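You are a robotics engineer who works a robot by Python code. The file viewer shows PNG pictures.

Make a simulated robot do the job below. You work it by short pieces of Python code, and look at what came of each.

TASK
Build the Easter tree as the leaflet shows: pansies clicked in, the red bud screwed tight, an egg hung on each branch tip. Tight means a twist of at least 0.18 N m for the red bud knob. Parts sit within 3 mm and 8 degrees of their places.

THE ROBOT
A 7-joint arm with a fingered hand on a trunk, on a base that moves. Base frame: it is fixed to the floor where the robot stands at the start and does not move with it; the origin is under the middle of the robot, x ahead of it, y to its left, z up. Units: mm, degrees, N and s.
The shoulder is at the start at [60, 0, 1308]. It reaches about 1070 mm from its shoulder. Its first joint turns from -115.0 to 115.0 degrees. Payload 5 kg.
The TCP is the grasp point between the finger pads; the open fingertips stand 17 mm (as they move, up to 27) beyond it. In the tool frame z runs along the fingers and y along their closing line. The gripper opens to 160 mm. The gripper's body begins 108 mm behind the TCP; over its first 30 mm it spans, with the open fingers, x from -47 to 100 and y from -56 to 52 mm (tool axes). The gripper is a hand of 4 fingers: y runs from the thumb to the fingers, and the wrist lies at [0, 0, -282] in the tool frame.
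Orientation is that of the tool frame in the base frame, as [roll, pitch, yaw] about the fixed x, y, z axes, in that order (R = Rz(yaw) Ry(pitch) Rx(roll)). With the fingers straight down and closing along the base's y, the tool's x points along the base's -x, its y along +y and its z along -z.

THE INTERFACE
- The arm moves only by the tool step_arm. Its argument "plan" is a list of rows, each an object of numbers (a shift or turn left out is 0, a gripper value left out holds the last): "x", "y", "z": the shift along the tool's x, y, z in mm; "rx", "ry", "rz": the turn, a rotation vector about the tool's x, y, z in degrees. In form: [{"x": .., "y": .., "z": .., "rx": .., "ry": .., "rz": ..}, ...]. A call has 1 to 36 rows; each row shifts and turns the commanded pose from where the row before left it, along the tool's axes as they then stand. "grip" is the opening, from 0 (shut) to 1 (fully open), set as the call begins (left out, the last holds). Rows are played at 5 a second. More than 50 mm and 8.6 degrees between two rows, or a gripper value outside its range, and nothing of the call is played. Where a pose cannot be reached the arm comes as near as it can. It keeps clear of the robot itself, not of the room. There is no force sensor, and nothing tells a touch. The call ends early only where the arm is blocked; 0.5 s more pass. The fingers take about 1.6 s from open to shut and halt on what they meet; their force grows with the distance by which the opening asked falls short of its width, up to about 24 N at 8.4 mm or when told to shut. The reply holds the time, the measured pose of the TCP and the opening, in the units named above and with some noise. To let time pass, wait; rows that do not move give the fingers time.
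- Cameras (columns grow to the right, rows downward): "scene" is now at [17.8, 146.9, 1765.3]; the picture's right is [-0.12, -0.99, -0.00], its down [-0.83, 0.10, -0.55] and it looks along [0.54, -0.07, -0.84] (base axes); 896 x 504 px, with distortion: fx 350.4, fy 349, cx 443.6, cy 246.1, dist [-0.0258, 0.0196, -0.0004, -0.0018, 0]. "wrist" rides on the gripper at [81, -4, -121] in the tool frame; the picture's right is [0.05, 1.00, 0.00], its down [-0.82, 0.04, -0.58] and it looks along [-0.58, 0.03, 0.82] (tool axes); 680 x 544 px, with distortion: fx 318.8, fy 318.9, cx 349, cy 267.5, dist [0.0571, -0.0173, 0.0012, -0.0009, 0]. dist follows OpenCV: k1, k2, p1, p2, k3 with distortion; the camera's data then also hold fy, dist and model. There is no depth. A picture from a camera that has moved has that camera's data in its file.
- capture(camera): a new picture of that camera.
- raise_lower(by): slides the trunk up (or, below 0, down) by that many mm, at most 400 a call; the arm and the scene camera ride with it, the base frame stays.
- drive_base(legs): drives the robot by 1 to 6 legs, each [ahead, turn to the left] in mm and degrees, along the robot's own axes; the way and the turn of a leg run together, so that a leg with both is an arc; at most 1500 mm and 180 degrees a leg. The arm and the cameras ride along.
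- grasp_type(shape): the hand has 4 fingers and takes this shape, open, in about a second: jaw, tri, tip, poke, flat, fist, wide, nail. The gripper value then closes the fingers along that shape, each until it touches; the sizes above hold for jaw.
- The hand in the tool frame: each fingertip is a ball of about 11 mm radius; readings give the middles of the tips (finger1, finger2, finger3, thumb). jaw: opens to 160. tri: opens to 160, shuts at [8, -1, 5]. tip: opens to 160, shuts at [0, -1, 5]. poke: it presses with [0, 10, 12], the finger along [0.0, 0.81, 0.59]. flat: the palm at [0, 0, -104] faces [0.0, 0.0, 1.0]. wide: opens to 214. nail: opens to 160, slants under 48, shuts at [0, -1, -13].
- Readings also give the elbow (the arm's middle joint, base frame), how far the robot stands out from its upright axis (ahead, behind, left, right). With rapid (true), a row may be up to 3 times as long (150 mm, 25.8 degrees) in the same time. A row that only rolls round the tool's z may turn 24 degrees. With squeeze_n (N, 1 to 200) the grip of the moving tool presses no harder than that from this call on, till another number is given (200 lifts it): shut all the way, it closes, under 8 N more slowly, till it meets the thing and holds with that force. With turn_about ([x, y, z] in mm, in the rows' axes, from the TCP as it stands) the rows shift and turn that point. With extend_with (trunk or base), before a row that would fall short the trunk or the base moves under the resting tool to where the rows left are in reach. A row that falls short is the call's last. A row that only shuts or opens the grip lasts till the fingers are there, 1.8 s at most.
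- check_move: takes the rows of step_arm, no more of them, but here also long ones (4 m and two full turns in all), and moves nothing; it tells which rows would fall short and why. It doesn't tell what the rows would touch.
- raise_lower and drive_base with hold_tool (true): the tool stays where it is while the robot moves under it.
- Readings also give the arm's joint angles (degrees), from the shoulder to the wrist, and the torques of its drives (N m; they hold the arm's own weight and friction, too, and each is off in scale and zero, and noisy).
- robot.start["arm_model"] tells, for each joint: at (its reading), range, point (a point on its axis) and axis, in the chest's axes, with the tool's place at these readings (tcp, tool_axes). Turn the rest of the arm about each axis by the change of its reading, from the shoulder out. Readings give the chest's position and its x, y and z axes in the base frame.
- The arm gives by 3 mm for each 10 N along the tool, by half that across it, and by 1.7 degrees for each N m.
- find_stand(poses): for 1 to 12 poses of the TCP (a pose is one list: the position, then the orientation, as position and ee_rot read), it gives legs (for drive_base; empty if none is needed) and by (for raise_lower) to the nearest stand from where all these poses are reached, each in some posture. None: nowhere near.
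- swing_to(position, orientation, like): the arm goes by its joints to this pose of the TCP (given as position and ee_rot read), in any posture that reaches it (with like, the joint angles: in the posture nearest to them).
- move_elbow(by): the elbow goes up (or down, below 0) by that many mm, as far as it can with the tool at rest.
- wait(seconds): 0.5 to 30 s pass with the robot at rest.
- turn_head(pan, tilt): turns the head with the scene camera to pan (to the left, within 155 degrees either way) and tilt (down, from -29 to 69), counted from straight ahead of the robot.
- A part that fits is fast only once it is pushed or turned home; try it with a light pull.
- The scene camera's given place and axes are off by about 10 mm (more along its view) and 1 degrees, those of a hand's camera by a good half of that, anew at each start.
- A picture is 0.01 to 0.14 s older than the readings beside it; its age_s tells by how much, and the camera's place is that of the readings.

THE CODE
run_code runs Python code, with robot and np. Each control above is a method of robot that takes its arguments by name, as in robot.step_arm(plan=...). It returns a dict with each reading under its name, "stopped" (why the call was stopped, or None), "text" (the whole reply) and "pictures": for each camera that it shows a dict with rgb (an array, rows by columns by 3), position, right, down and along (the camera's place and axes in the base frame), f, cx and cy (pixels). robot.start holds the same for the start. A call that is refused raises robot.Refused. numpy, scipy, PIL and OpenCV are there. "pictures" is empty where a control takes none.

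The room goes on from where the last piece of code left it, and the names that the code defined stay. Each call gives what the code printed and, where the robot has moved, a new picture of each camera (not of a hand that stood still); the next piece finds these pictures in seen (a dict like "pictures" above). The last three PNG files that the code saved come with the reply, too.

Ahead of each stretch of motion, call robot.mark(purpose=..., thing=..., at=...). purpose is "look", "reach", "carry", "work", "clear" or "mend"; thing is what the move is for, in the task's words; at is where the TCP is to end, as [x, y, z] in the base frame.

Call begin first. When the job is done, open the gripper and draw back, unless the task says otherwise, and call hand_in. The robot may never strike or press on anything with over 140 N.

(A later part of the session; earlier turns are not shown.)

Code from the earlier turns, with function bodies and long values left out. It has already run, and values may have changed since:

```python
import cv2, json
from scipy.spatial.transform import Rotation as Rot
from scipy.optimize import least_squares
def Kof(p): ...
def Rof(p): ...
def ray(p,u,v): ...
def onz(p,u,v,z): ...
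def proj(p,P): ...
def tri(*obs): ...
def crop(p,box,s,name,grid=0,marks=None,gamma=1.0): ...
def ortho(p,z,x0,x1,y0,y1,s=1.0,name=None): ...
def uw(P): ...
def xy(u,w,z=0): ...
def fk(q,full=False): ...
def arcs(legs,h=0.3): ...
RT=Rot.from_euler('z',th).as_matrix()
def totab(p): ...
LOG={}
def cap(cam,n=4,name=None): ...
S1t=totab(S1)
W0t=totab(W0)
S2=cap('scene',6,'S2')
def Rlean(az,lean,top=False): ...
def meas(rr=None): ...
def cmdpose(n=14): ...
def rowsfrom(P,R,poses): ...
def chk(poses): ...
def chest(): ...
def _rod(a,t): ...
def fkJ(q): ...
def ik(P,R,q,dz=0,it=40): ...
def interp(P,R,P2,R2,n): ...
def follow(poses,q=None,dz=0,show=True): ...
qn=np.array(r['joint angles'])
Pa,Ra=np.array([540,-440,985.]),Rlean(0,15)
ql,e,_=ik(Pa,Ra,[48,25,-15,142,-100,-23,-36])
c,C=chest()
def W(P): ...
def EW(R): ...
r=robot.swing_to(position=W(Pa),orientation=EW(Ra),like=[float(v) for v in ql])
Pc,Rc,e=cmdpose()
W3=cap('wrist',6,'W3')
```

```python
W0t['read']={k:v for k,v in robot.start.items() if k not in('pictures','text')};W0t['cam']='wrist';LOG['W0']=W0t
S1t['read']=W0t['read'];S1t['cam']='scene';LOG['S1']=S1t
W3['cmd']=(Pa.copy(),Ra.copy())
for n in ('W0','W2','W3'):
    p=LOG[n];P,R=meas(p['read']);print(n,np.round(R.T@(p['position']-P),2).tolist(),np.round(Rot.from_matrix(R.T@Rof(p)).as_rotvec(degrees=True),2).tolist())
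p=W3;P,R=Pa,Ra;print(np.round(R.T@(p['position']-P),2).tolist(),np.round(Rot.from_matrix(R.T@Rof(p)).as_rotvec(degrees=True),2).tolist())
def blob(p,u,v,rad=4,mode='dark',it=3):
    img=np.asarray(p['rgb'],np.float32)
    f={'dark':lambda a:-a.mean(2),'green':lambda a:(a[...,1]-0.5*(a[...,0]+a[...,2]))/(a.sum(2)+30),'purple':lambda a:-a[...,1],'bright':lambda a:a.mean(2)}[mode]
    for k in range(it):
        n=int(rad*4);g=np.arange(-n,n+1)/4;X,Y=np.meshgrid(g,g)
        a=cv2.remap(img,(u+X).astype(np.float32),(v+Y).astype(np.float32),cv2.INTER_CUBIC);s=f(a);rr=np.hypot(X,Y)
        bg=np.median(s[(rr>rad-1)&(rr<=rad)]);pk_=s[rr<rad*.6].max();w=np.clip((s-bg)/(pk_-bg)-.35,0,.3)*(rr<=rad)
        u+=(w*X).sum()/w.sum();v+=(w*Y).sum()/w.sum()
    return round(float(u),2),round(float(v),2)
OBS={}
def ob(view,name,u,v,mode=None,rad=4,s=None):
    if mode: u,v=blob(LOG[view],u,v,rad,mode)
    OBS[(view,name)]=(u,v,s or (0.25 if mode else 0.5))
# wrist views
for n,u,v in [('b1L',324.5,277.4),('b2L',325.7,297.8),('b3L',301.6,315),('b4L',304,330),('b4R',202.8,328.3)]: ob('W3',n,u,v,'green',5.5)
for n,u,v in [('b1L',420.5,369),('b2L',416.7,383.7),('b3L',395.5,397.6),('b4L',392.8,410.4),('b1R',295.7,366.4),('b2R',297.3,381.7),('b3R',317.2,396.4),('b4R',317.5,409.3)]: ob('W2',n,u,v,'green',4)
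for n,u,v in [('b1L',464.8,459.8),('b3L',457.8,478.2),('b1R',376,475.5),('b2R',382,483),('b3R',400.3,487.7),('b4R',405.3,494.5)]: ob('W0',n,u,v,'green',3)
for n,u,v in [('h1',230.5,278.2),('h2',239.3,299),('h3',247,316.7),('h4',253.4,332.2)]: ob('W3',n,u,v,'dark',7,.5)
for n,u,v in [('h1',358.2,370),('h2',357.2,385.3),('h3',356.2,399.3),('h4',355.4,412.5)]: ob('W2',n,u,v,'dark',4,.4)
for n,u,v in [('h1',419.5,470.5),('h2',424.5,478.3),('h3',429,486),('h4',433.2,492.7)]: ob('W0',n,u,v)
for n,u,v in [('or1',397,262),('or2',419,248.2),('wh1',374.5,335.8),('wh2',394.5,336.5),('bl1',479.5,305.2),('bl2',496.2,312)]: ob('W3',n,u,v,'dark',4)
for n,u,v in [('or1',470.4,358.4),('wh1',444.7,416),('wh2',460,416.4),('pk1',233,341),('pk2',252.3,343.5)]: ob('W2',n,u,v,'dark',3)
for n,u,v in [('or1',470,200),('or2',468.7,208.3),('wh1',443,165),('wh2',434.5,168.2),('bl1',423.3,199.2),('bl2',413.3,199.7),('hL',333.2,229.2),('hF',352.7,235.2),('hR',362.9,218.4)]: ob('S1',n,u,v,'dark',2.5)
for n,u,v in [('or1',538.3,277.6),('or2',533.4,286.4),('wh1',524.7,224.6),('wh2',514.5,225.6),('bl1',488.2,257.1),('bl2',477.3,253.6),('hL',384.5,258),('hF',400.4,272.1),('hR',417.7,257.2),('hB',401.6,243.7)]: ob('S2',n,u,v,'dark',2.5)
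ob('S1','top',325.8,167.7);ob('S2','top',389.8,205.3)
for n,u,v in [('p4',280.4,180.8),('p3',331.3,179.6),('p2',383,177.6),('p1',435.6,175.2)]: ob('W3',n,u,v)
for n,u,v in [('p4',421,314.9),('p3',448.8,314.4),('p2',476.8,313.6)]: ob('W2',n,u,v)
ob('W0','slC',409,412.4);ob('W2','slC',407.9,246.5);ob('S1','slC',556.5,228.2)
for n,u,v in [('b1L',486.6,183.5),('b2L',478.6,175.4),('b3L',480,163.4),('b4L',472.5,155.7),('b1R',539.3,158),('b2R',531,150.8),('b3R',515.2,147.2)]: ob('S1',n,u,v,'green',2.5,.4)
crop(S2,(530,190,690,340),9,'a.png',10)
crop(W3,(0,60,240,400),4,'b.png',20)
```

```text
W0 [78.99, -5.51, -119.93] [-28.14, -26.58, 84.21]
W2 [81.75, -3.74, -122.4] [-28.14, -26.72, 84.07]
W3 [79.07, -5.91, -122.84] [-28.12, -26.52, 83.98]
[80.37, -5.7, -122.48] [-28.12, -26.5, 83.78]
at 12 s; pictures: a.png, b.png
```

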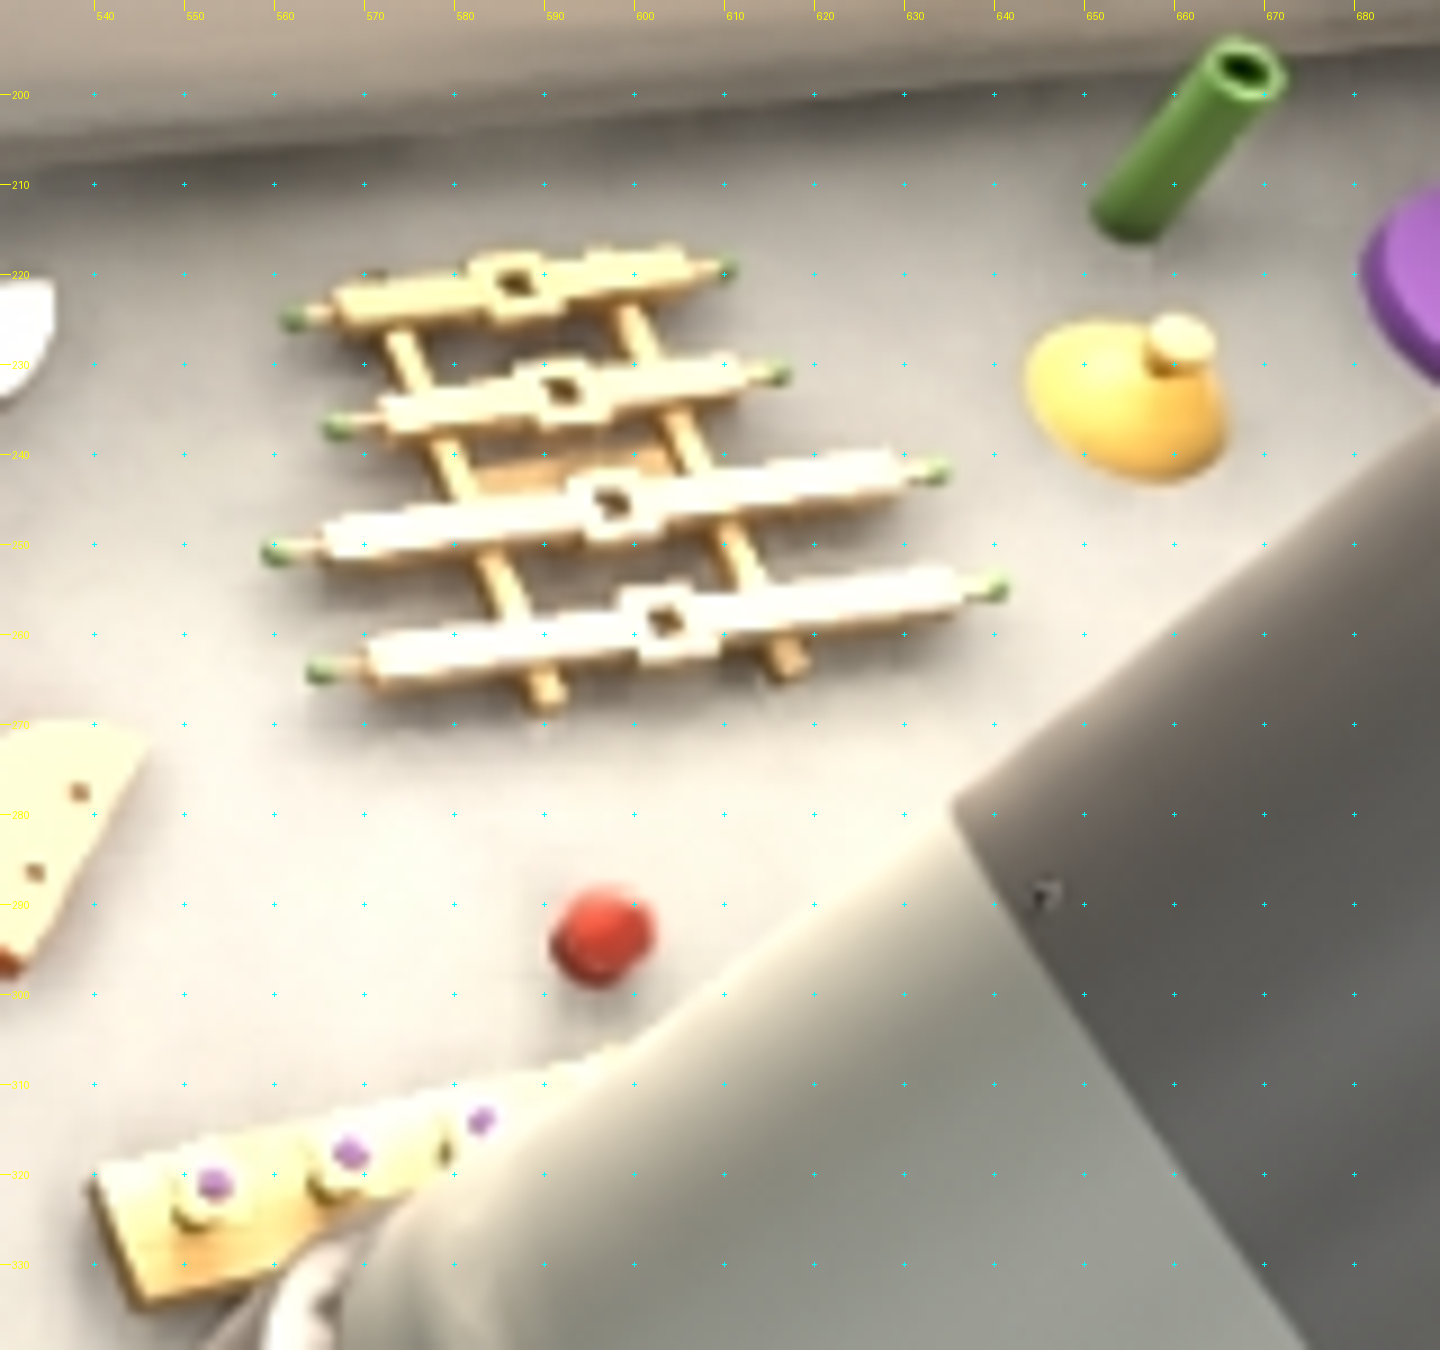

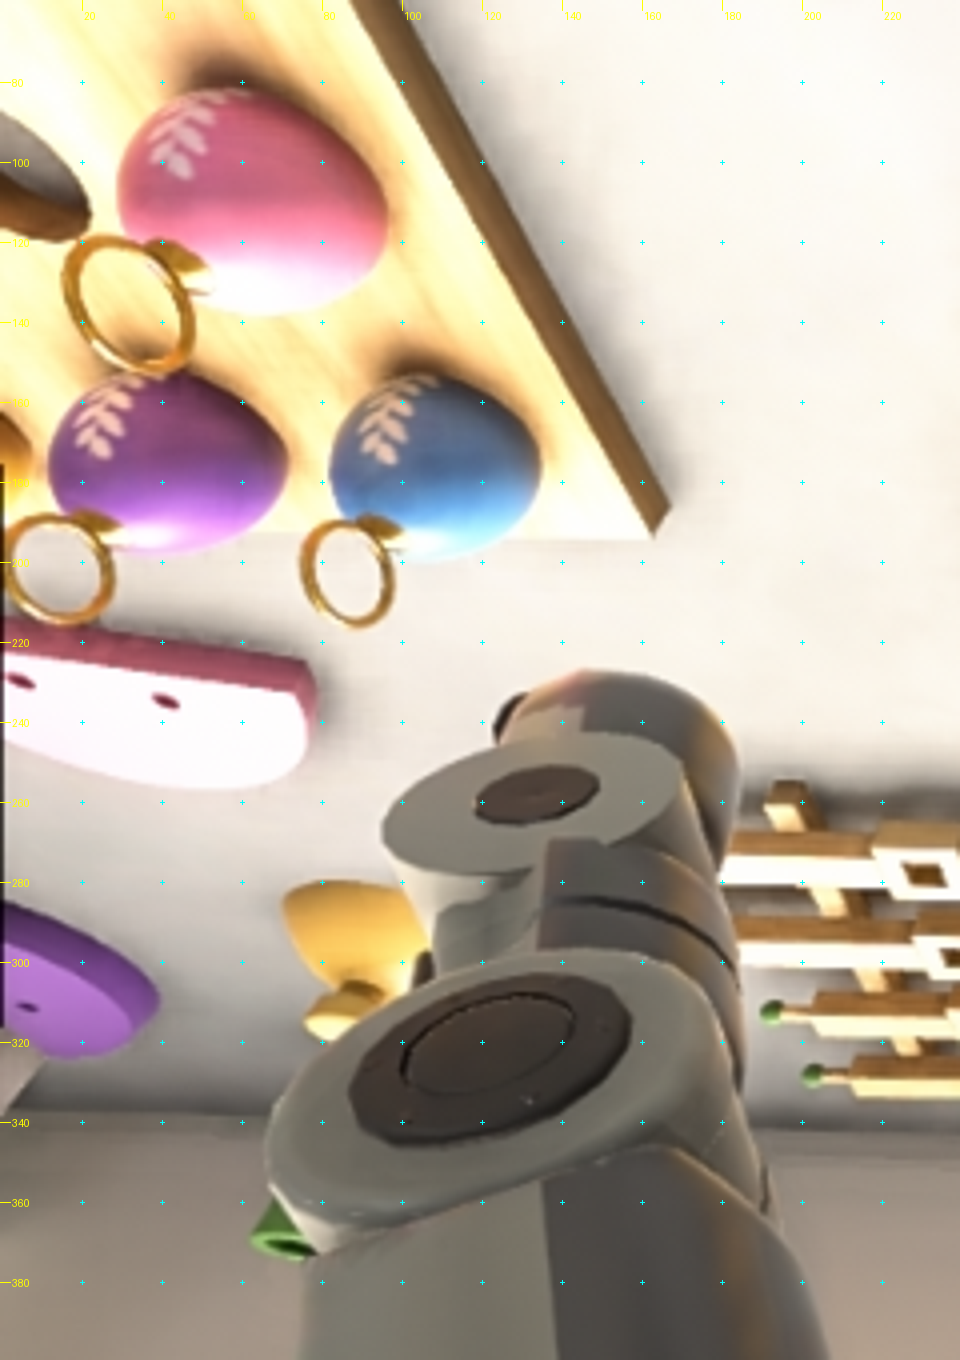

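```python
for n,u,v in [('b1L',565,264.2),('b2L',560,250.8),('b3L',567,237),('b4L',562,225),('b1R',640,255),('b2R',633.3,242),('b3R',616,231.2),('b4R',610.4,219.6)]: ob('S2',n,u,v,'green',2.5,.4)
for n,u,v in [('h1',603.5,258.5),('h2',597.5,245.2),('h3',592,232.8),('h4',586.8,221),('slL',667.4,197.1)]: ob('S2',n,u,v,'dark',3,.4)
ob('S2','p1',553.3,321);ob('S2','p2',568.5,317.8);ob('W2','slL',229,445.2);ob('W3','slL',71,371.2,s=1);ob('S1','slL',542.9,109)
ob('W3','pk1',4.5,229.6,s=.5);ob('W3','pk2',40.8,234.7,'dark',5);ob('W3','b3R',192.3,312.2,'green',4.5)
ob('W3','etFL',162.8,194.4);ob('W2','etFL',339.8,320.3)
from scipy.sparse import lil_matrix
MN_t=np.array([80.8,-4.3,-121.3]);MN_R=Rot.from_rotvec([-28.13,-26.58,84.05],degrees=True).as_matrix()
def fproj(p,c):
    x=c[...,0]/c[...,2];y=c[...,1]/c[...,2];k1,k2,p1,p2,k3=p['dist'];r2=x*x+y*y;g=1+k1*r2+k2*r2*r2
    return np.stack([p['f']*(x*g+2*p1*x*y+p2*(r2+2*x*x))+p['cx'],p['fy']*(y*g+p1*(r2+2*y*y)+2*p2*x*y)+p['cy']],-1)
def rv(v): return Rot.from_rotvec(v,degrees=True).as_matrix()
def lg(R): return Rot.from_matrix(R).as_rotvec(degrees=True)
def prior(p):
    "best guess of the tool pose from the readings alone"
    P1,R1=meas(p['read']);Rk=Rof(p)@MN_R.T;Ps=[P1,p['position']-Rk@MN_t];Rs=[R1,Rk];wp=[1,1];wr=[1,1]
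    if 'cmd' in p: Ps.append(p['cmd'][0]);Rs.append(p['cmd'][1]);wp.append(WCMD);wr.append(.3)
    return np.average(Ps,0,wp),Rot.from_matrix(Rs).mean(wr).as_matrix()
WCMD=1.0
PTS={};CAL={};EXTRA=[];MOUNT={'wrist':np.zeros(6),'scene':np.zeros(6)}
def setcam(p,P,R):
    q=dict(p);q['position']=P;q['right'],q['down'],q['along']=R.T;return q
def mount(m=None):
    m=MOUNT['wrist'] if m is None else m
    return MN_t+m[:3],rv(m[3:])@MN_R
def BA(verbose=True):
    cnt={}
    for (v,n) in OBS: cnt[n]=cnt.get(n,0)+1
    names=[n for n in cnt if cnt[n]>1];views=sorted({v for (v,n) in OBS if n in names})
    O=[(v,n)+OBS[(v,n)] for (v,n) in OBS if n in names]
    pri={v:(prior(LOG[v]) if LOG[v]['cam']=='wrist' else (LOG[v]['position'],Rof(LOG[v]))) for v in views}
    for n in names:
        if n not in PTS: PTS[n]=tri(*[(CAL.get(v,LOG[v]),u,vv) for v,m,u,vv,s in O if m==n])[0]
    ni={n:i for i,n in enumerate(names)};nv=len(views)
    grp={v:(np.array([ni[o[1]] for o in O if o[0]==v]),np.array([o[2:4] for o in O if o[0]==v]),np.array([o[4] for o in O if o[0]==v])) for v in views}
    def cam(x,i):
        v=views[i];P,R=pri[v];d=x[12+6*i:18+6*i];P=P+d[:3];R=rv(d[3:])@R
        if LOG[v]['cam']=='wrist': t,M=mount(x[:6]);return P+R@t,R@M,P,R
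        return P+R@x[6:9],R@rv(x[9:12]),P,R
    def res(x):
        X=x[12+6*nv:].reshape(-1,3);out=[x[:3]/4,x[3:6]/.6,x[6:9]/8,x[9:12]/1.]
        for i,v in enumerate(views):
            P,R,_,_=cam(x,i);idx,uv,s=grp[v];e=((fproj(LOG[v],(X[idx]-P)@R)-uv)/s[:,None]).ravel()
            out.append(e/(1+(e/2.5)**2)**.25);d=x[12+6*i:18+6*i];sp=LOG[v].get('sig',(.6,.08) if LOG[v]['cam']=='wrist' else (1.,.1));out+=[d[:3]/sp[0],d[3:]/sp[1]]
        D={n:X[i] for n,i in ni.items()}
        for f in EXTRA: out.append(np.atleast_1d(f(D,x[:6])))
        return np.concatenate(out)
    x0=np.r_[MOUNT['wrist'],MOUNT['scene'],np.concatenate([CAL[v]['d'] if v in CAL and 'd' in CAL[v] else np.zeros(6) for v in views]),np.ravel([PTS[n] for n in names])]
    s=least_squares(res,x0,method='lm',max_nfev=len(x0)*12);x=s.x;sd=np.sqrt(np.diag(np.linalg.inv(s.jac.T@s.jac)))
    MOUNT['wrist'],MOUNT['scene']=x[:6],x[6:12]
    for n,i in ni.items(): PTS[n]=x[12+6*nv+3*i:][:3]
    for i,v in enumerate(views):
        P,R,Pt,Rt=cam(x,i);CAL[v]=setcam(LOG[v],P,R);CAL[v]['d']=x[12+6*i:18+6*i];CAL[v]['tool']=(Pt,Rt)
    if verbose:
        print('cost',round(2*s.cost),'dof',len(s.fun)-len(x));print('wrist',np.round(x[:6],2).tolist(),np.round(sd[:6],2).tolist());print('scene',np.round(x[6:12],2).tolist())
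        for v in views:
            idx,uv,sg=grp[v];e=proj(CAL[v],[PTS[names[i]] for i in idx])-uv;e=np.atleast_2d(e)
            print(v,np.round(CAL[v]['d'],2).tolist(),'rms %.2f'%np.sqrt((e**2).mean()),[(names[i],np.round(k,1).tolist()) for i,k,g in zip(idx,e,sg) if np.abs(k).max()>3*g])
    return {n:sd[12+6*nv+3*i:][:3] for n,i in ni.items()}
SD=BA()
for n in PTS: print(n,PTS[n],SD[n])
```

```text
cost 154 dof 111
wrist [4.95, 0.76, -4.35, 0.29, -0.42, -0.62] [3.08, 3.42, 3.29, 0.27, 0.25, 0.17]
scene [8.59, -2.42, -2.46, -0.02, -0.5, -0.57]
S1 [0.18, 0.28, 0.21, 0.06, -0.05, 0.0] rms 0.40 [('wh2', [0.8, 1.8]), ('bl1', [-0.1, -1.1])]
S2 [-0.06, -0.47, -0.15, -0.07, 0.02, 0.0] rms 0.32 [('wh1', [0.1, -1.6]), ('wh2', [-0.1, -1.5])]
W0 [-0.09, 0.15, 0.01, 0.03, 0.01, -0.0] rms 0.15 []
W2 [0.49, -0.2, 0.08, 0.03, -0.03, -0.04] rms 0.44 [('wh1', [0.1, 1.4]), ('wh2', [-0.0, 2.4])]
W3 [-0.44, 0.12, -0.1, -0.07, 0.01, 0.03] rms 0.43 [('h3', [-0.2, 2.6])]
b1L [ 769.8 -461.3  818.9] [3.6 3.9 4.5]
b2L [ 818.8 -459.3  819.5] [3.7 4.  4.7]
b3L [ 869.6 -497.3  820.6] [3.8 4.1 4.8]
b4L [ 919.6 -495.4  820.4] [3.9 4.1 5. ]
b4R [ 925.8 -665.6  821.8] [4.  4.4 5.4]
b1R [ 777.3 -711.2  821.8] [3.8 4.3 5.3]
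b2R [ 827.2 -709.1  822.1] [3.9 4.4 5.4]
b3R [ 875.8 -667.4  821.8] [3.8 4.4 5.3]
h1 [ 775.5 -586.2  825.3] [3.7 4.1 4.9]
h2 [ 824.8 -584.4  825.2] [3.8 4.2 5. ]
h3 [ 874.9 -582.4  825.2] [4.  4.2 5.1]
h4 [ 924.5 -580.5  825.5] [4.2 4.3 5.2]
or1 [ 735.4 -367.6  813.9] [3.4 3.7 4.4]
or2 [ 707.6 -345.2  813.1] [3.4 3.7 4.4]
wh1 [ 941.5 -371.5  820.3] [4.  3.9 4.8]
wh2 [ 940.4 -335.7  820. ] [4.  3.9 4.7]
bl1 [ 823.9 -225.7  813.5] [3.6 3.6 4.4]
bl2 [ 840.2 -193.7  813.2] [3.6 3.6 4.5]
pk1 [ 715.6 -827.5  816.7] [3.9 4.5 5.3]
pk2 [ 721.7 -792.6  816.1] [3.9 4.4 5.2]
hL [841.5  99.8 835.3] [5.6 3.6 7.6]
hF [786.9  52.8 834.7] [5.  3.5 7.3]
hR [835.1  -3.  833.7] [5.5 3.6 7.4]
top [ 834.2   50.5 1094.2] [7.2 3.4 8. ]
p4 [ 597.7 -498.9  846.2] [3.6 3.9 4.4]
p3 [ 593.  -454.1  845.8] [3.6 3.8 4.5]
p2 [ 587.9 -409.1  844.9] [3.4 3.7 4.3]
p1 [ 582.6 -364.2  844.6] [3.4 3.6 4.5]
slC [ 474.7 -540.2  835. ] [3.5 4.  4.4]
slL [ 944.2 -842.5  893.7] [4.4 4.9 5.9]
etFL [ 649.3 -630.1  814.7] [3.8 4.2 4.7]
at 12 s; pictures: none, as the robot has not moved
```

```python
for k in [('S1','wh1'),('S1','wh2'),('S2','wh1'),('S2','wh2'),('W2','wh1'),('W2','wh2'),('W3','wh1'),('W3','wh2'),('W3','h3')]: OBS.pop(k,None)
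SD=BA()
def mkpath(wps,vmax=40,wmax=7.5,acc=14,blend=40,vend=None):
    Ps=[Pc]+[np.array(w[0],float) for w in wps];Rs=[Rc]
    for w in wps: Rs.append(w[1] if len(w)>1 and w[1] is not None else Rs[-1])
    n=len(Ps)-1;L=[max(np.linalg.norm(Ps[i+1]-Ps[i]),np.linalg.norm(lg(Rs[i].T@Rs[i+1]))*vmax/wmax,1e-3) for i in range(n)]
    def at(i,s): return Ps[i]+(Ps[i+1]-Ps[i])*s,Rs[i]@rv(lg(Rs[i].T@Rs[i+1])*s)
    def mix(a,b,s): return a[0]+(b[0]-a[0])*s,a[1]@rv(lg(a[1].T@b[1])*s)
    bl=[0]+[min(wps[i][2] if len(wps[i])>2 else blend,L[i]*.5,L[i+1]*.5) for i in range(n-1)]+[0]
    D=[]
    for i in range(n):
        s0,s1=bl[i]/L[i],1-bl[i+1]/L[i];D+=[at(i,s) for s in np.linspace(s0,s1,30)]
        if i<n-1 and bl[i+1]>0:
            a,b,c=at(i,s1),(Ps[i+1],Rs[i+1]),at(i+1,bl[i+1]/L[i+1]);D+=[mix(mix(a,b,s),mix(b,c,s),s) for s in np.linspace(0,1,16)[1:-1]]
    ds=np.array([max(np.linalg.norm(D[i+1][0]-D[i][0]),np.linalg.norm(lg(D[i][1].T@D[i+1][1]))*vmax/wmax,1e-6) for i in range(len(D)-1)])
    S=np.r_[0,np.cumsum(ds)];g=np.linspace(0,S[-1],2001);m=(g[1:]+g[:-1])/2
    v=np.minimum(vmax,np.minimum(np.sqrt(2*acc*m),np.sqrt(2*(vend or acc*.7)*(S[-1]-m))));T=np.r_[0,np.cumsum(np.diff(g)/v)]
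    N=max(1,int(np.ceil(T[-1]-1e-6)));out=[]
    for s in np.interp(np.linspace(0,T[-1],N+1)[1:],T,g):
        i=min(np.searchsorted(S,s,side='right')-1,len(ds)-1);out.append(mix(D[i],D[i+1],min(1,(s-S[i])/ds[i])))
    out[-1]=(Ps[-1],Rs[-1]);return out
HIST=[]
def play(poses,check=True,quiet=False,**kw):
    global r,Pc,Rc
    assert len(poses)<=36,len(poses)
    rows=rowsfrom(Pc,Rc,poses)
    if check:
        t=robot.check_move(plan=rows)['text']
        if 'every row is in reach' not in t: raise Exception(t)
    r=robot.step_arm(plan=rows,**kw);Pc,Rc=np.array(poses[-1][0],float),poses[-1][1]
    P,R=meas();HIST.append((Pc.copy(),Rc.copy(),{k:v for k,v in r.items() if k not in('pictures','text')}))
    if r['stopped']: print('STOPPED',r['stopped'])
    if not quiet: print('t',r['time'],len(rows),'rows; cmd',Pc,'err',P-Pc,np.round(lg(R@Rc.T),2).tolist(),'open',r['opening'],'q',r['joint angles'],'tips',r['fingertips'][1],r['fingertips'][3])
    return r
def go(wps,vmax=40,wmax=7.5,acc=14,blend=40,vend=None,hold=0,**kw):
    ps=mkpath(wps,vmax,wmax,acc,blend,vend);return play(ps+[ps[-1]]*hold,**kw)
def look(name,n=6):
    p=cap('wrist',n,name);p['cmd']=(Pc.copy(),Rc.copy());P,R=prior(p);t,M=mount();CAL[name]=setcam(p,P+R@t,R@M);CAL[name]['tool']=(P,R);return CAL[name]
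Pc,Rc=Pa.copy(),Ra.copy()
ortho(CAL['W3'],PTS['p2'][2]-2,560,625,-525,-340,8,'a.png')
for n in ('p1','p2','p3','p4'):print(PTS[n])
```

```text
cost 40 dof 99
wrist [5.54, -0.09, -4.36, 0.24, -0.37, -0.54] [3.08, 3.44, 3.29, 0.28, 0.26, 0.18]
scene [10.56, -4.57, -5.09, -0.12, -0.6, -0.44]
S1 [0.0, 0.27, 0.17, 0.06, -0.06, 0.0] rms 0.21 [('bl1', [-0.0, -1.0])]
S2 [0.1, -0.42, -0.07, -0.07, 0.03, 0.0] rms 0.12 []
W0 [-0.09, 0.2, 0.0, 0.03, 0.01, 0.01] rms 0.13 []
W2 [0.56, -0.12, 0.07, -0.0, -0.0, -0.03] rms 0.15 []
W3 [-0.51, -0.03, -0.11, -0.03, -0.03, 0.02] rms 0.19 []
[ 582.1 -364.9  844.2]
[ 587.5 -409.8  844.3]
[ 592.6 -454.9  845. ]
[ 597.1 -499.8  845.4]
at 12 s; pictures: a.png
```

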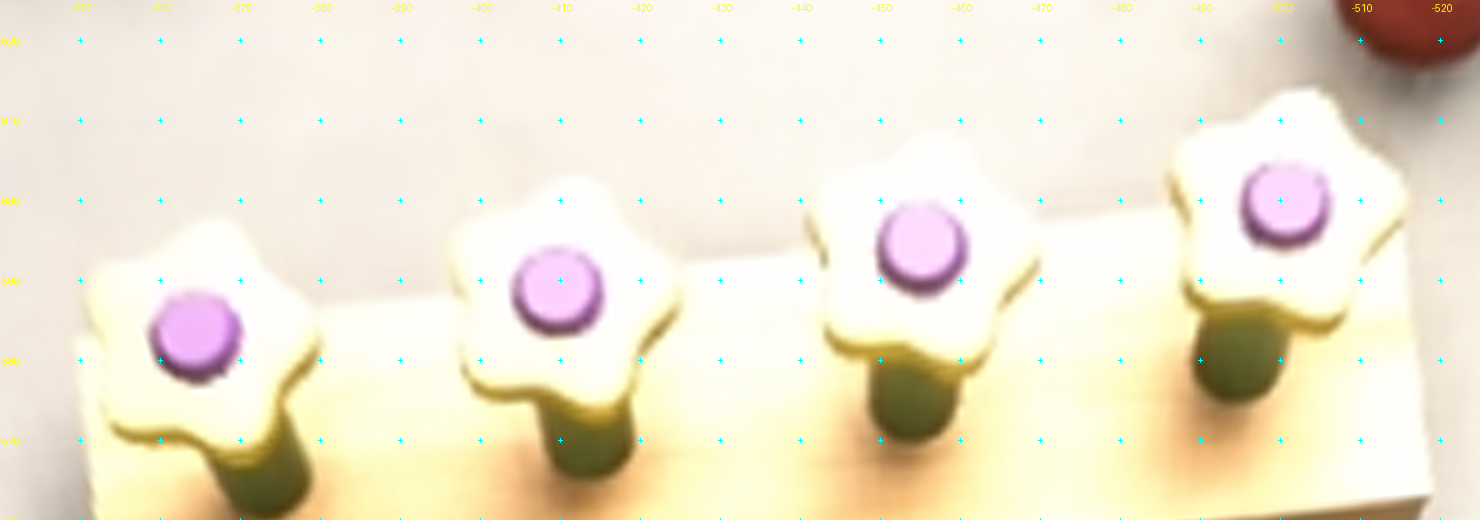

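```python
Rp=Rlean(78,15)
tg=PTS['p4']+[0,0,45]
robot.mark(purpose='reach',thing='pansy',at=W(PTS['p4']))
go([(tg+[-8,8,25],Rlean(70,15)),(tg,Rp)],grip=42/160)
print(r['fingertips'])
W4=look('W4')
crop(W4,(200,100,520,400),4,'a.png',20,marks=proj(W4,[PTS[n] for n in PTS if n[0]=='p' and len(n)==2]))
```

```text
t 15.1 14 rows; cmd [ 597.1 -499.8  890.4] err [ 0.8  0.3 -1.7] [-0.16, 0.23, 0.25] open 42.7 q [43.6, 52.4, -14.4, 109.6, -129.1, -42.3, -66.6] tips [0.1, 31.2, 5.9] [0.4, -33.8, 3.7]
[[30.0, 123.4, -14.5], [0.1, 31.2, 5.9], [-30.0, 124.1, -13.2], [0.4, -33.8, 3.7]]
at 15 s; pictures: scene, wrist, a.png
```

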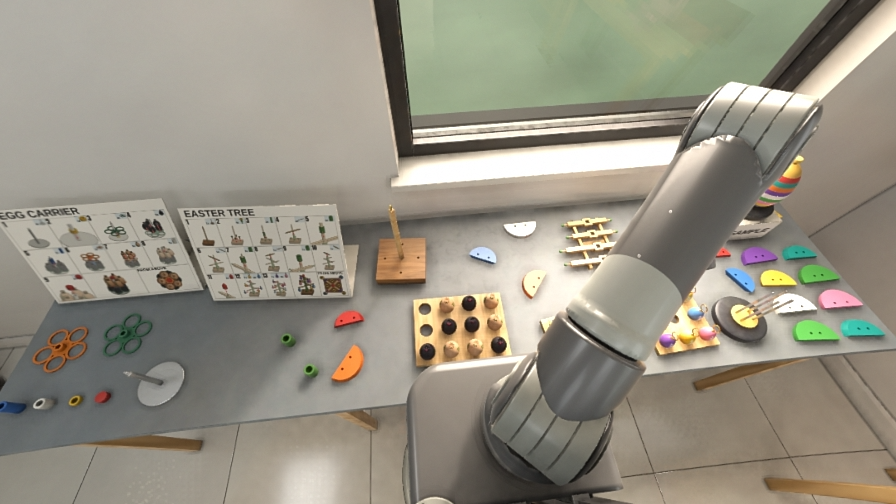

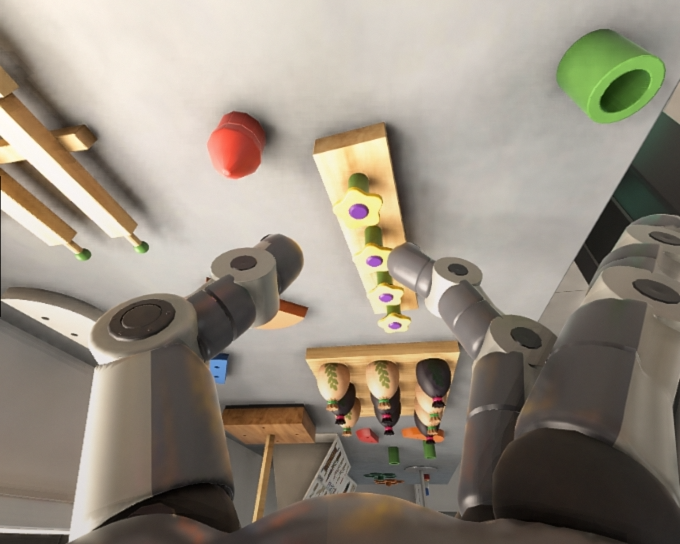

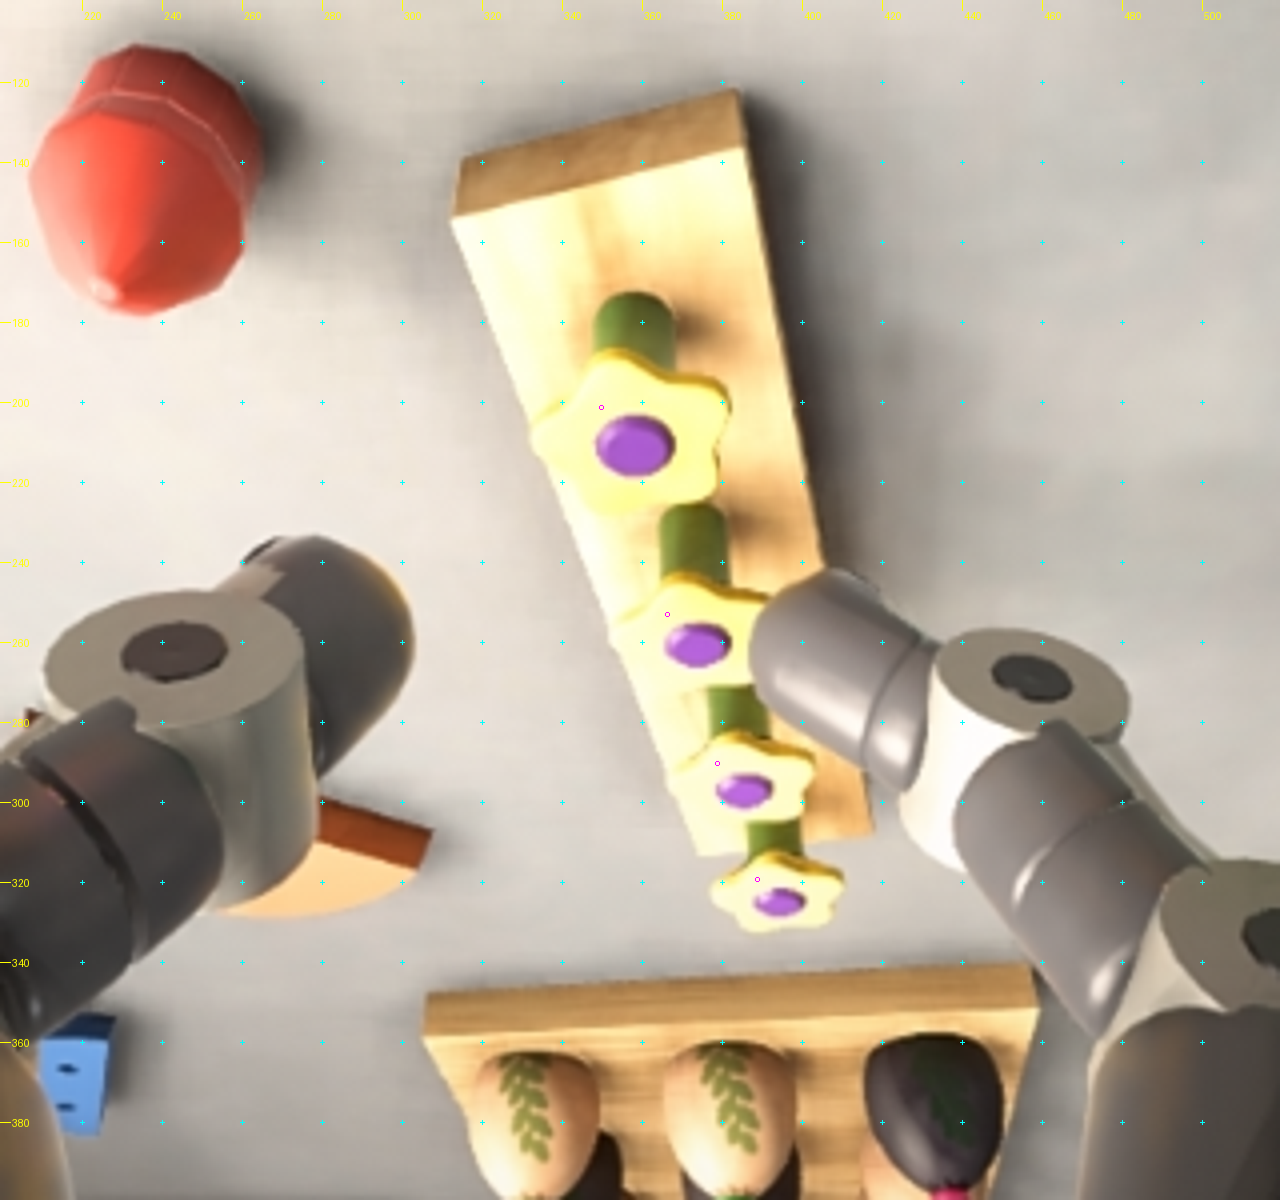

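```python
crop(W4,(300,110,430,340),6,'a.png',10)
crop(W4,(190,330,480,500),5.5,'b.png',10)
crop(W3,(240,110,480,200),6.5,'c.png',10)
print(blob(W4,142,247,9,'green'),blob(W4,83,254,9,'green'),proj(W4,[PTS['b1L'],PTS['b2L'],PTS['bl1'],PTS['bl2'],PTS['slC']]))
```

```text
(142.32, 247.51) (83.87, 254.79) [[132.7 240.3]
 [ 74.2 248.1]
 [213.1 363.2]
 [212.6 372.8]
 [621.9  75.4]]
at 15 s; pictures: a.png, b.png, c.png
```

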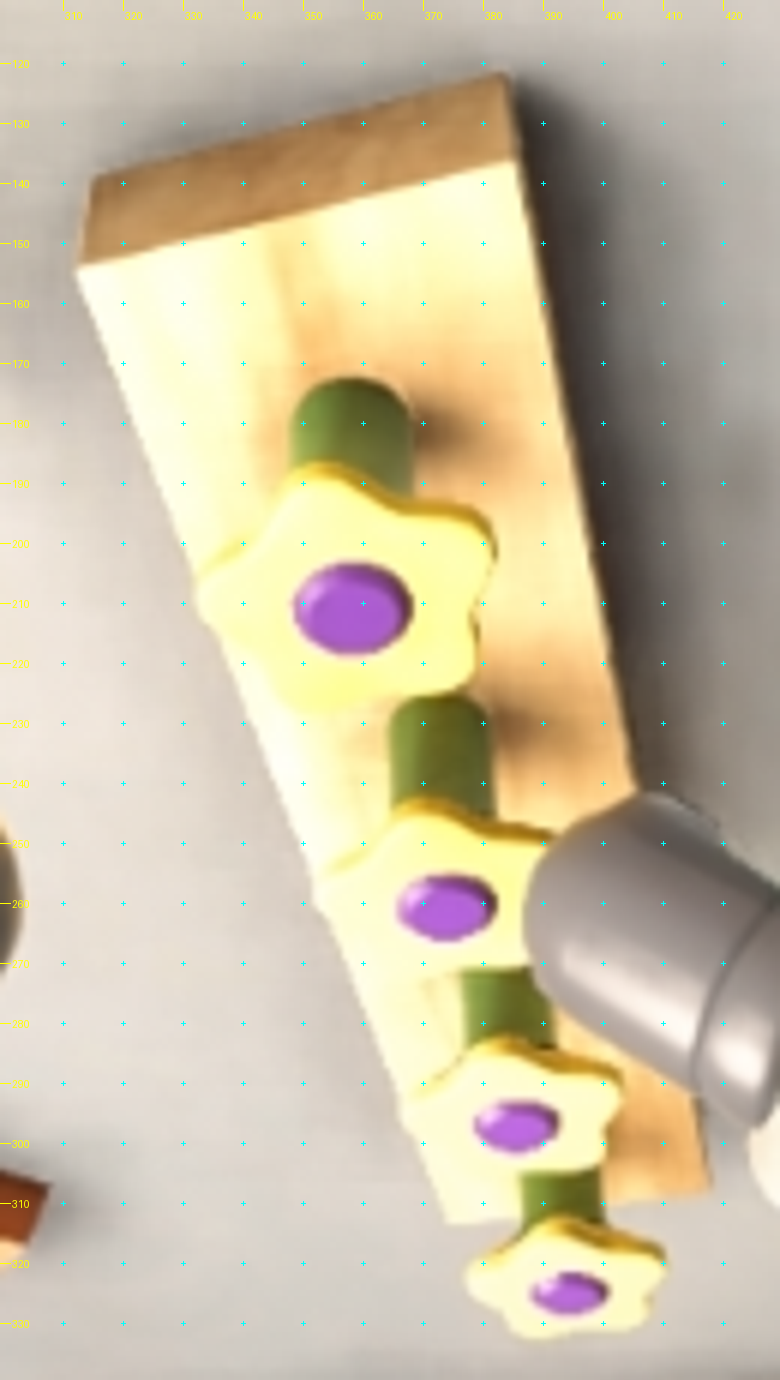

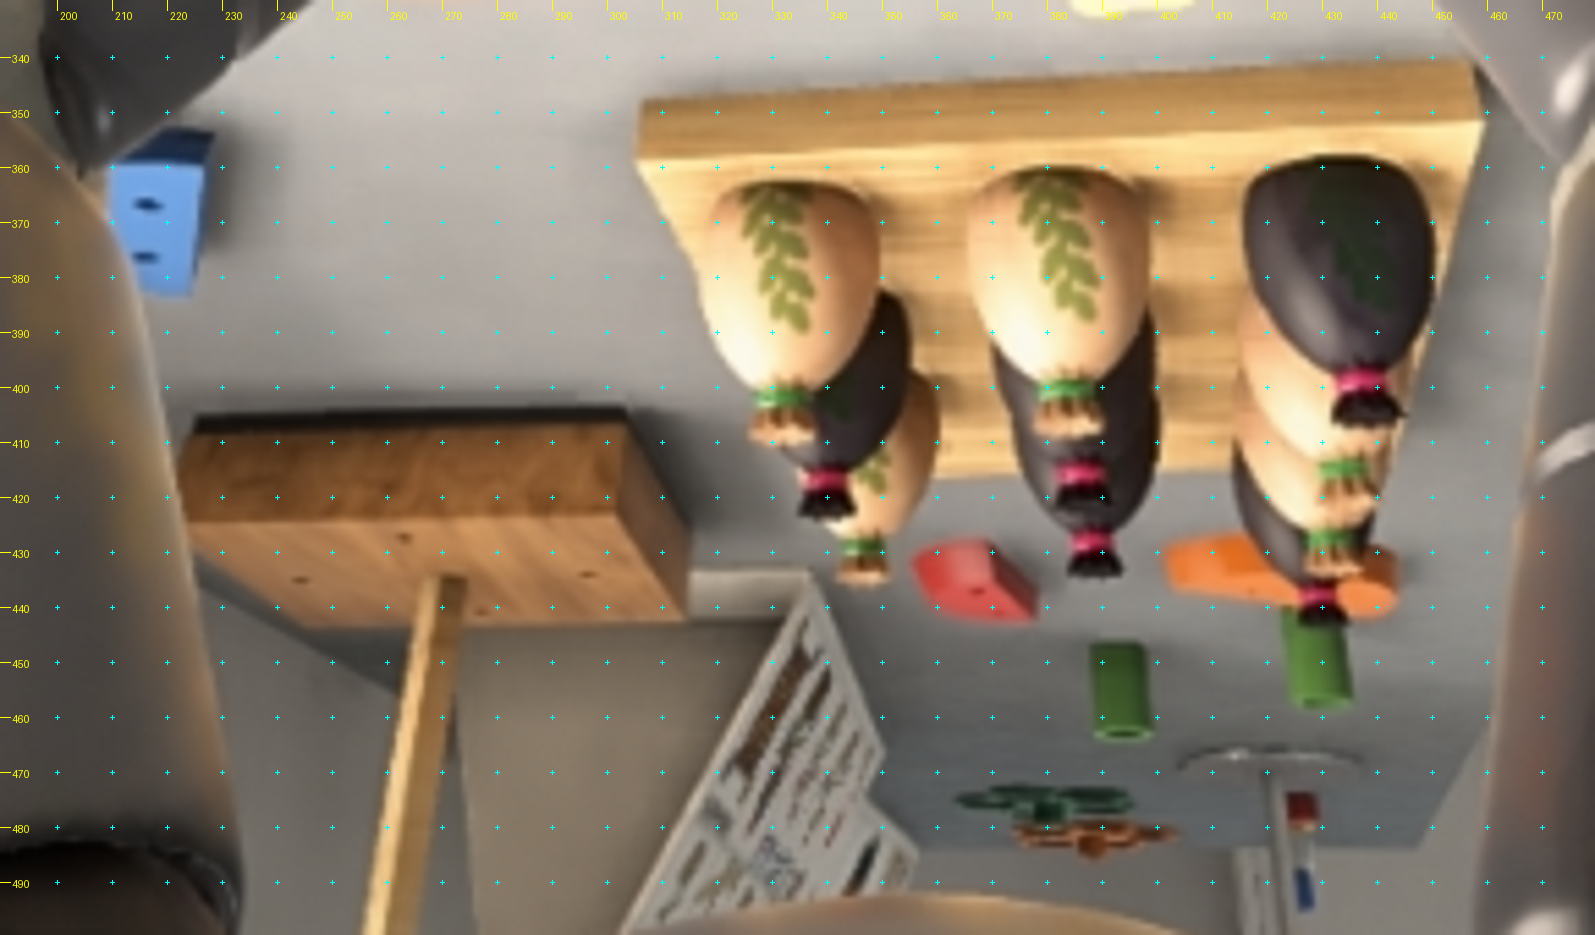

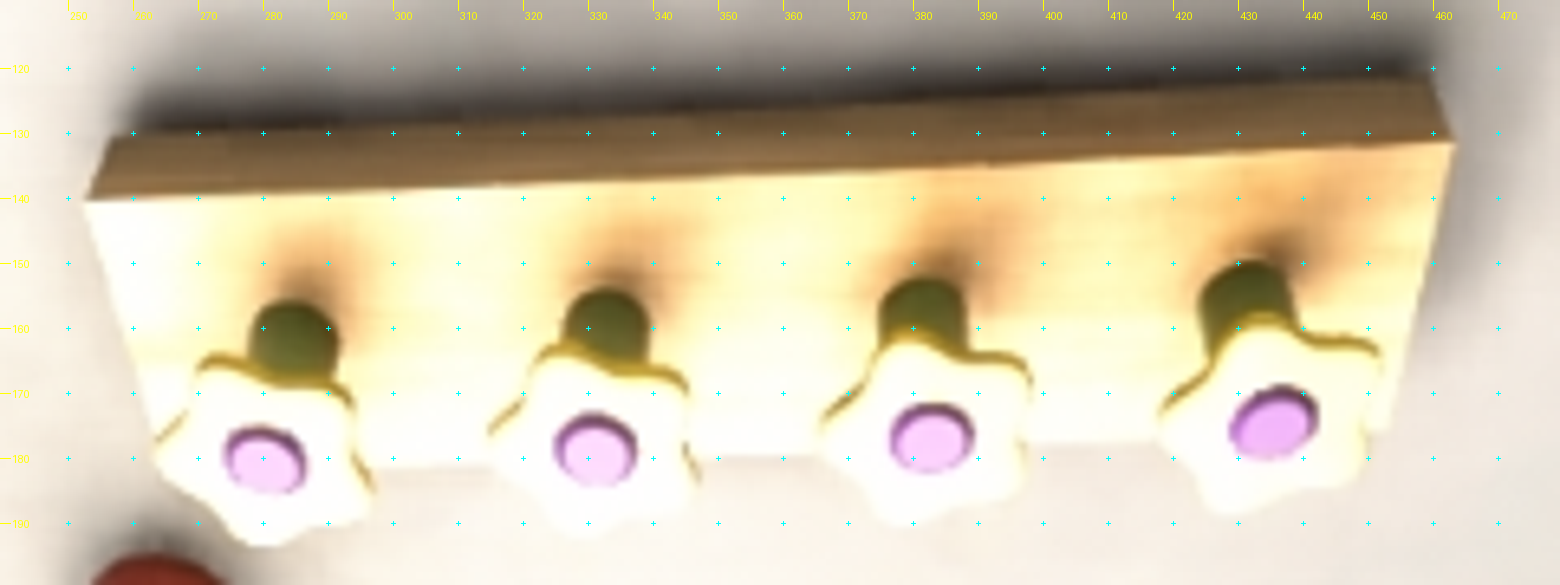

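```python
def purple(p,u,v,rad):
    img=np.asarray(p['rgb'],np.float32)
    for k in range(3):
        n=int(rad*4);g=np.arange(-n,n+1)/4;X,Y=np.meshgrid(g,g)
        a=cv2.remap(img,(u+X).astype(np.float32),(v+Y).astype(np.float32),cv2.INTER_CUBIC)
        s=(a[...,2]-a[...,1])/(a.sum(2)/3+10);w=np.clip((s-0.03)/.06,0,1)*(np.hypot(X,Y)<rad)
        u+=(w*X).sum()/w.sum();v+=(w*Y).sum()/w.sum()
    return round(float(u),2),round(float(v),2),round(float(w.sum()/16),1)
for vw,L in dict(W3=[('p4',280.4,180.3,9),('p3',331.3,179,9),('p2',383,177,9),('p1',435.6,174.6,9)],W4=[('p4',358.2,210.8,13),('p3',374,260.6,11),('p2',385.5,297,9),('p1',394.3,324.9,8)],W2=[('p4',421,314.7,5),('p3',448.8,314.2,5),('p2',476.8,313.3,5)]).items():
    for n,u,v,rad in L:
        x=purple(LOG[vw],u,v,rad);print(vw,n,x);ob(vw,n,x[0],x[1],s=.3)
for vw,n,u,v in [('W3','stFR',252.6,140.3),('W4','stFR',385.8,135.7),('W2','stFR',403.5,294),('W3','stFRb',256.5,130.5),('W4','stFRb',383.8,121.5),('W3','stFL',463.4,131.3),('W4','stFL',418,307.8),('W4','stBR',312,154),('W2','stBR',403,313.3),('W3','stBL',453.5,175.8),('W4','stBL',373.8,313.2),('W4','stBRb',315,139)]: ob(vw,n,u,v)
ob('W4','b1L',142,247,'green',9);ob('W4','b2L',83.5,254.5,'green',9)
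ob('W4','bl1',216.4,366.7,'dark',3.5);ob('W4','bl2',216,376.2,s=.4)
ob('W4','hR',263.1,427.2,s=.4);ob('W4','hB',244.2,435,s=.4);ob('W4','hF',296.4,434,s=.4);ob('W4','hL',277,440.7,s=.5)
ob('W4','slC',625.5,91.5,s=1.5)
for n,a,b,c in [('cBR',(221.5,424.6),(425.1,237.6),(362,200.8)),('cFR',(301.5,423),(425,278.2),(376.5,232.5)),('cFL',(314.5,442.2),(375.4,279.2),(333,249)),('cBL',(245.3,443.8),(378.9,238.6),(320.5,215.8))]:
    ob('W4',n,*a,s=.7);ob('S2',n,*b);ob('S1',n,*c)
SD=BA()
for n in PTS: print(n,PTS[n],SD[n])
```

```text
W3 p4 (280.35, 180.56, 110.4)
W3 p3 (331.01, 179.02, 116.2)
W3 p2 (382.48, 177.3, 119.4)
W3 p1 (435.13, 175.05, 121.7)
W4 p4 (357.94, 211.13, 222.1)
W4 p3 (373.69, 261.06, 136.1)
W4 p2 (385.48, 297.43, 95.6)
W4 p1 (394.36, 325.34, 69.1)
W2 p4 (420.67, 315.17, 24.8)
W2 p3 (448.31, 314.75, 26.4)
W2 p2 (476.74, 313.7, 28.7)
cost 61 dof 143
wrist [10.15, 0.94, -4.77, 0.11, -0.25, -0.43] [1.4, 0.84, 3.04, 0.1, 0.09, 0.12]
scene [13.81, -2.77, -6.11, -0.25, -0.67, -0.39]
S1 [-0.01, 0.07, 0.16, 0.01, -0.05, 0.01] rms 0.26 [('bl1', [-0.1, -1.2])]
S2 [-0.01, -0.28, -0.06, -0.03, 0.04, 0.0] rms 0.14 []
W0 [-0.07, 0.04, 0.02, 0.02, 0.02, -0.03] rms 0.11 []
W2 [0.4, 0.33, 0.05, 0.02, 0.03, -0.01] rms 0.13 []
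W3 [-0.45, -0.17, 0.36, -0.04, -0.07, 0.0] rms 0.19 []
W4 [0.12, -0.13, -0.46, -0.0, -0.0, 0.03] rms 0.22 []
b1L [ 762.7 -461.1  818.5] [1.  1.  3.6]
b2L [ 812.2 -459.4  818.6] [1.2 1.  3.7]
b3L [ 862.8 -497.4  819.5] [1.8 1.2 3.8]
b4L [ 912.9 -495.6  819.1] [2.1 1.2 3.9]
b4R [ 918.6 -665.7  819.8] [2.2 1.5 3.9]
b1R [ 770.4 -710.9  820. ] [1.9 1.4 3.9]
b2R [ 820.2 -709.   820.1] [2.  1.4 3.9]
b3R [ 868.9 -667.4  819.8] [1.9 1.4 3.9]
h1 [ 768.6 -585.9  824.1] [1.8 1.2 3.8]
h2 [ 817.8 -584.3  823.9] [2.  1.3 3.9]
h3 [ 867.6 -582.5  824.7] [2.3 1.4 3.9]
h4 [ 917.4 -580.7  823.8] [2.5 1.4 4. ]
or1 [ 729.  -367.6  813.8] [1.2 0.9 3.7]
or2 [ 701.3 -345.3  813.2] [1.2 0.9 3.7]
Traceback (most recent call last):
  File "code20", line 21, in <module>
    for n in PTS: print(n,PTS[n],SD[n])
                                 ~~^^^
KeyError: 'wh1'
at 15 s; pictures: none, as the robot has not moved
```

```python
for n in ('wh1','wh2'): PTS.pop(n,None)
for n in PTS: print(n,PTS[n],SD[n])
def toolcam(p,m=None):
    t,M=mount(m);return setcam(p,t,M)
def sphere_outline(p,C,rad,n=40):
    d=np.array(C,float)-p['position'];L=np.linalg.norm(d);d/=L;a=np.cross(d,[.3,.5,.1]);a/=np.linalg.norm(a);b=np.cross(d,a)
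    t=np.linspace(0,2*np.pi,n,endpoint=False);s=rad/L
    return proj(p,p['position']+d*np.sqrt(1-s*s)*L+(np.outer(np.cos(t),a)+np.outer(np.sin(t),b))*rad)
tc=toolcam(W4)
mk=np.vstack([sphere_outline(tc,[0,31.2,5.9],11),sphere_outline(tc,[0,-33.6,3.7],11)])
crop(W4,(200,210,500,340),5.3,'a.png',10,marks=mk)
tc0=toolcam(W4,np.zeros(6))
mk=np.vstack([sphere_outline(tc0,[0,31.2,5.9],11),sphere_outline(tc0,[0,-33.6,3.7],11)])
crop(W4,(200,210,500,340),5.3,'b.png',10,marks=mk)
```

```text
b1L [ 762.7 -461.1  818.5] [1.  1.  3.6]
b2L [ 812.2 -459.4  818.6] [1.2 1.  3.7]
b3L [ 862.8 -497.4  819.5] [1.8 1.2 3.8]
b4L [ 912.9 -495.6  819.1] [2.1 1.2 3.9]
b4R [ 918.6 -665.7  819.8] [2.2 1.5 3.9]
b1R [ 770.4 -710.9  820. ] [1.9 1.4 3.9]
b2R [ 820.2 -709.   820.1] [2.  1.4 3.9]
b3R [ 868.9 -667.4  819.8] [1.9 1.4 3.9]
h1 [ 768.6 -585.9  824.1] [1.8 1.2 3.8]
h2 [ 817.8 -584.3  823.9] [2.  1.3 3.9]
h3 [ 867.6 -582.5  824.7] [2.3 1.4 3.9]
h4 [ 917.4 -580.7  823.8] [2.5 1.4 4. ]
or1 [ 729.  -367.6  813.8] [1.2 0.9 3.7]
or2 [ 701.3 -345.3  813.2] [1.2 0.9 3.7]
bl1 [ 818.8 -226.   813.4] [1.3 1.3 3.7]
bl2 [ 834.8 -194.1  813.3] [1.4 1.4 3.7]
pk1 [ 708.9 -827.2  814.1] [1.7 1.6 4. ]
pk2 [ 714.9 -792.3  813.6] [1.5 1.5 3.9]
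hL [836.8  99.7 835.6] [2.  2.3 3.8]
hF [782.1  52.6 835. ] [1.7 2.1 3.7]
hR [829.5  -3.3 834.8] [1.7 1.9 3.7]
top [ 830.6   48.9 1094.4] [6.5 2.1 7.3]
p4 [ 591.2 -498.4  845.8] [0.7 0.8 3.6]
p3 [ 586.1 -453.9  846.2] [0.7 0.7 3.5]
p2 [ 580.9 -409.3  846.1] [0.7 0.7 3.5]
p1 [ 575.8 -364.8  846. ] [0.7 0.8 3.5]
slC [ 468.2 -539.1  834.7] [1.  0.9 3.6]
slL [ 937.2 -842.9  890.7] [2.8 2.3 4. ]
etFL [ 642.7 -629.4  813.3] [1.6 1.3 4. ]
hB [884.9  44.4 835.4] [2.  2.3 3.8]
stFR [ 572.2 -525.1  816.5] [0.8 0.8 3.7]
stFRb [ 572.3 -524.8  799.6] [0.8 0.8 3.7]
stFL [ 551.4 -342.9  816.1] [0.8 0.9 3.6]
stBR [ 615.6 -520.   816.4] [0.9 1.2 3.9]
stBL [ 595.5 -337.   815.4] [0.8 1.  3.6]
cBR [899.2 -30.5 835.2] [2.3 2.2 3.9]
cFR [753.2 -19.7 834.4] [1.7 2.  3.8]
cFL [764.4 127.7 834.6] [2.  2.5 3.9]
cBL [912.3 117.  835.7] [2.5 2.7 4. ]
at 15 s; pictures: a.png, b.png
```

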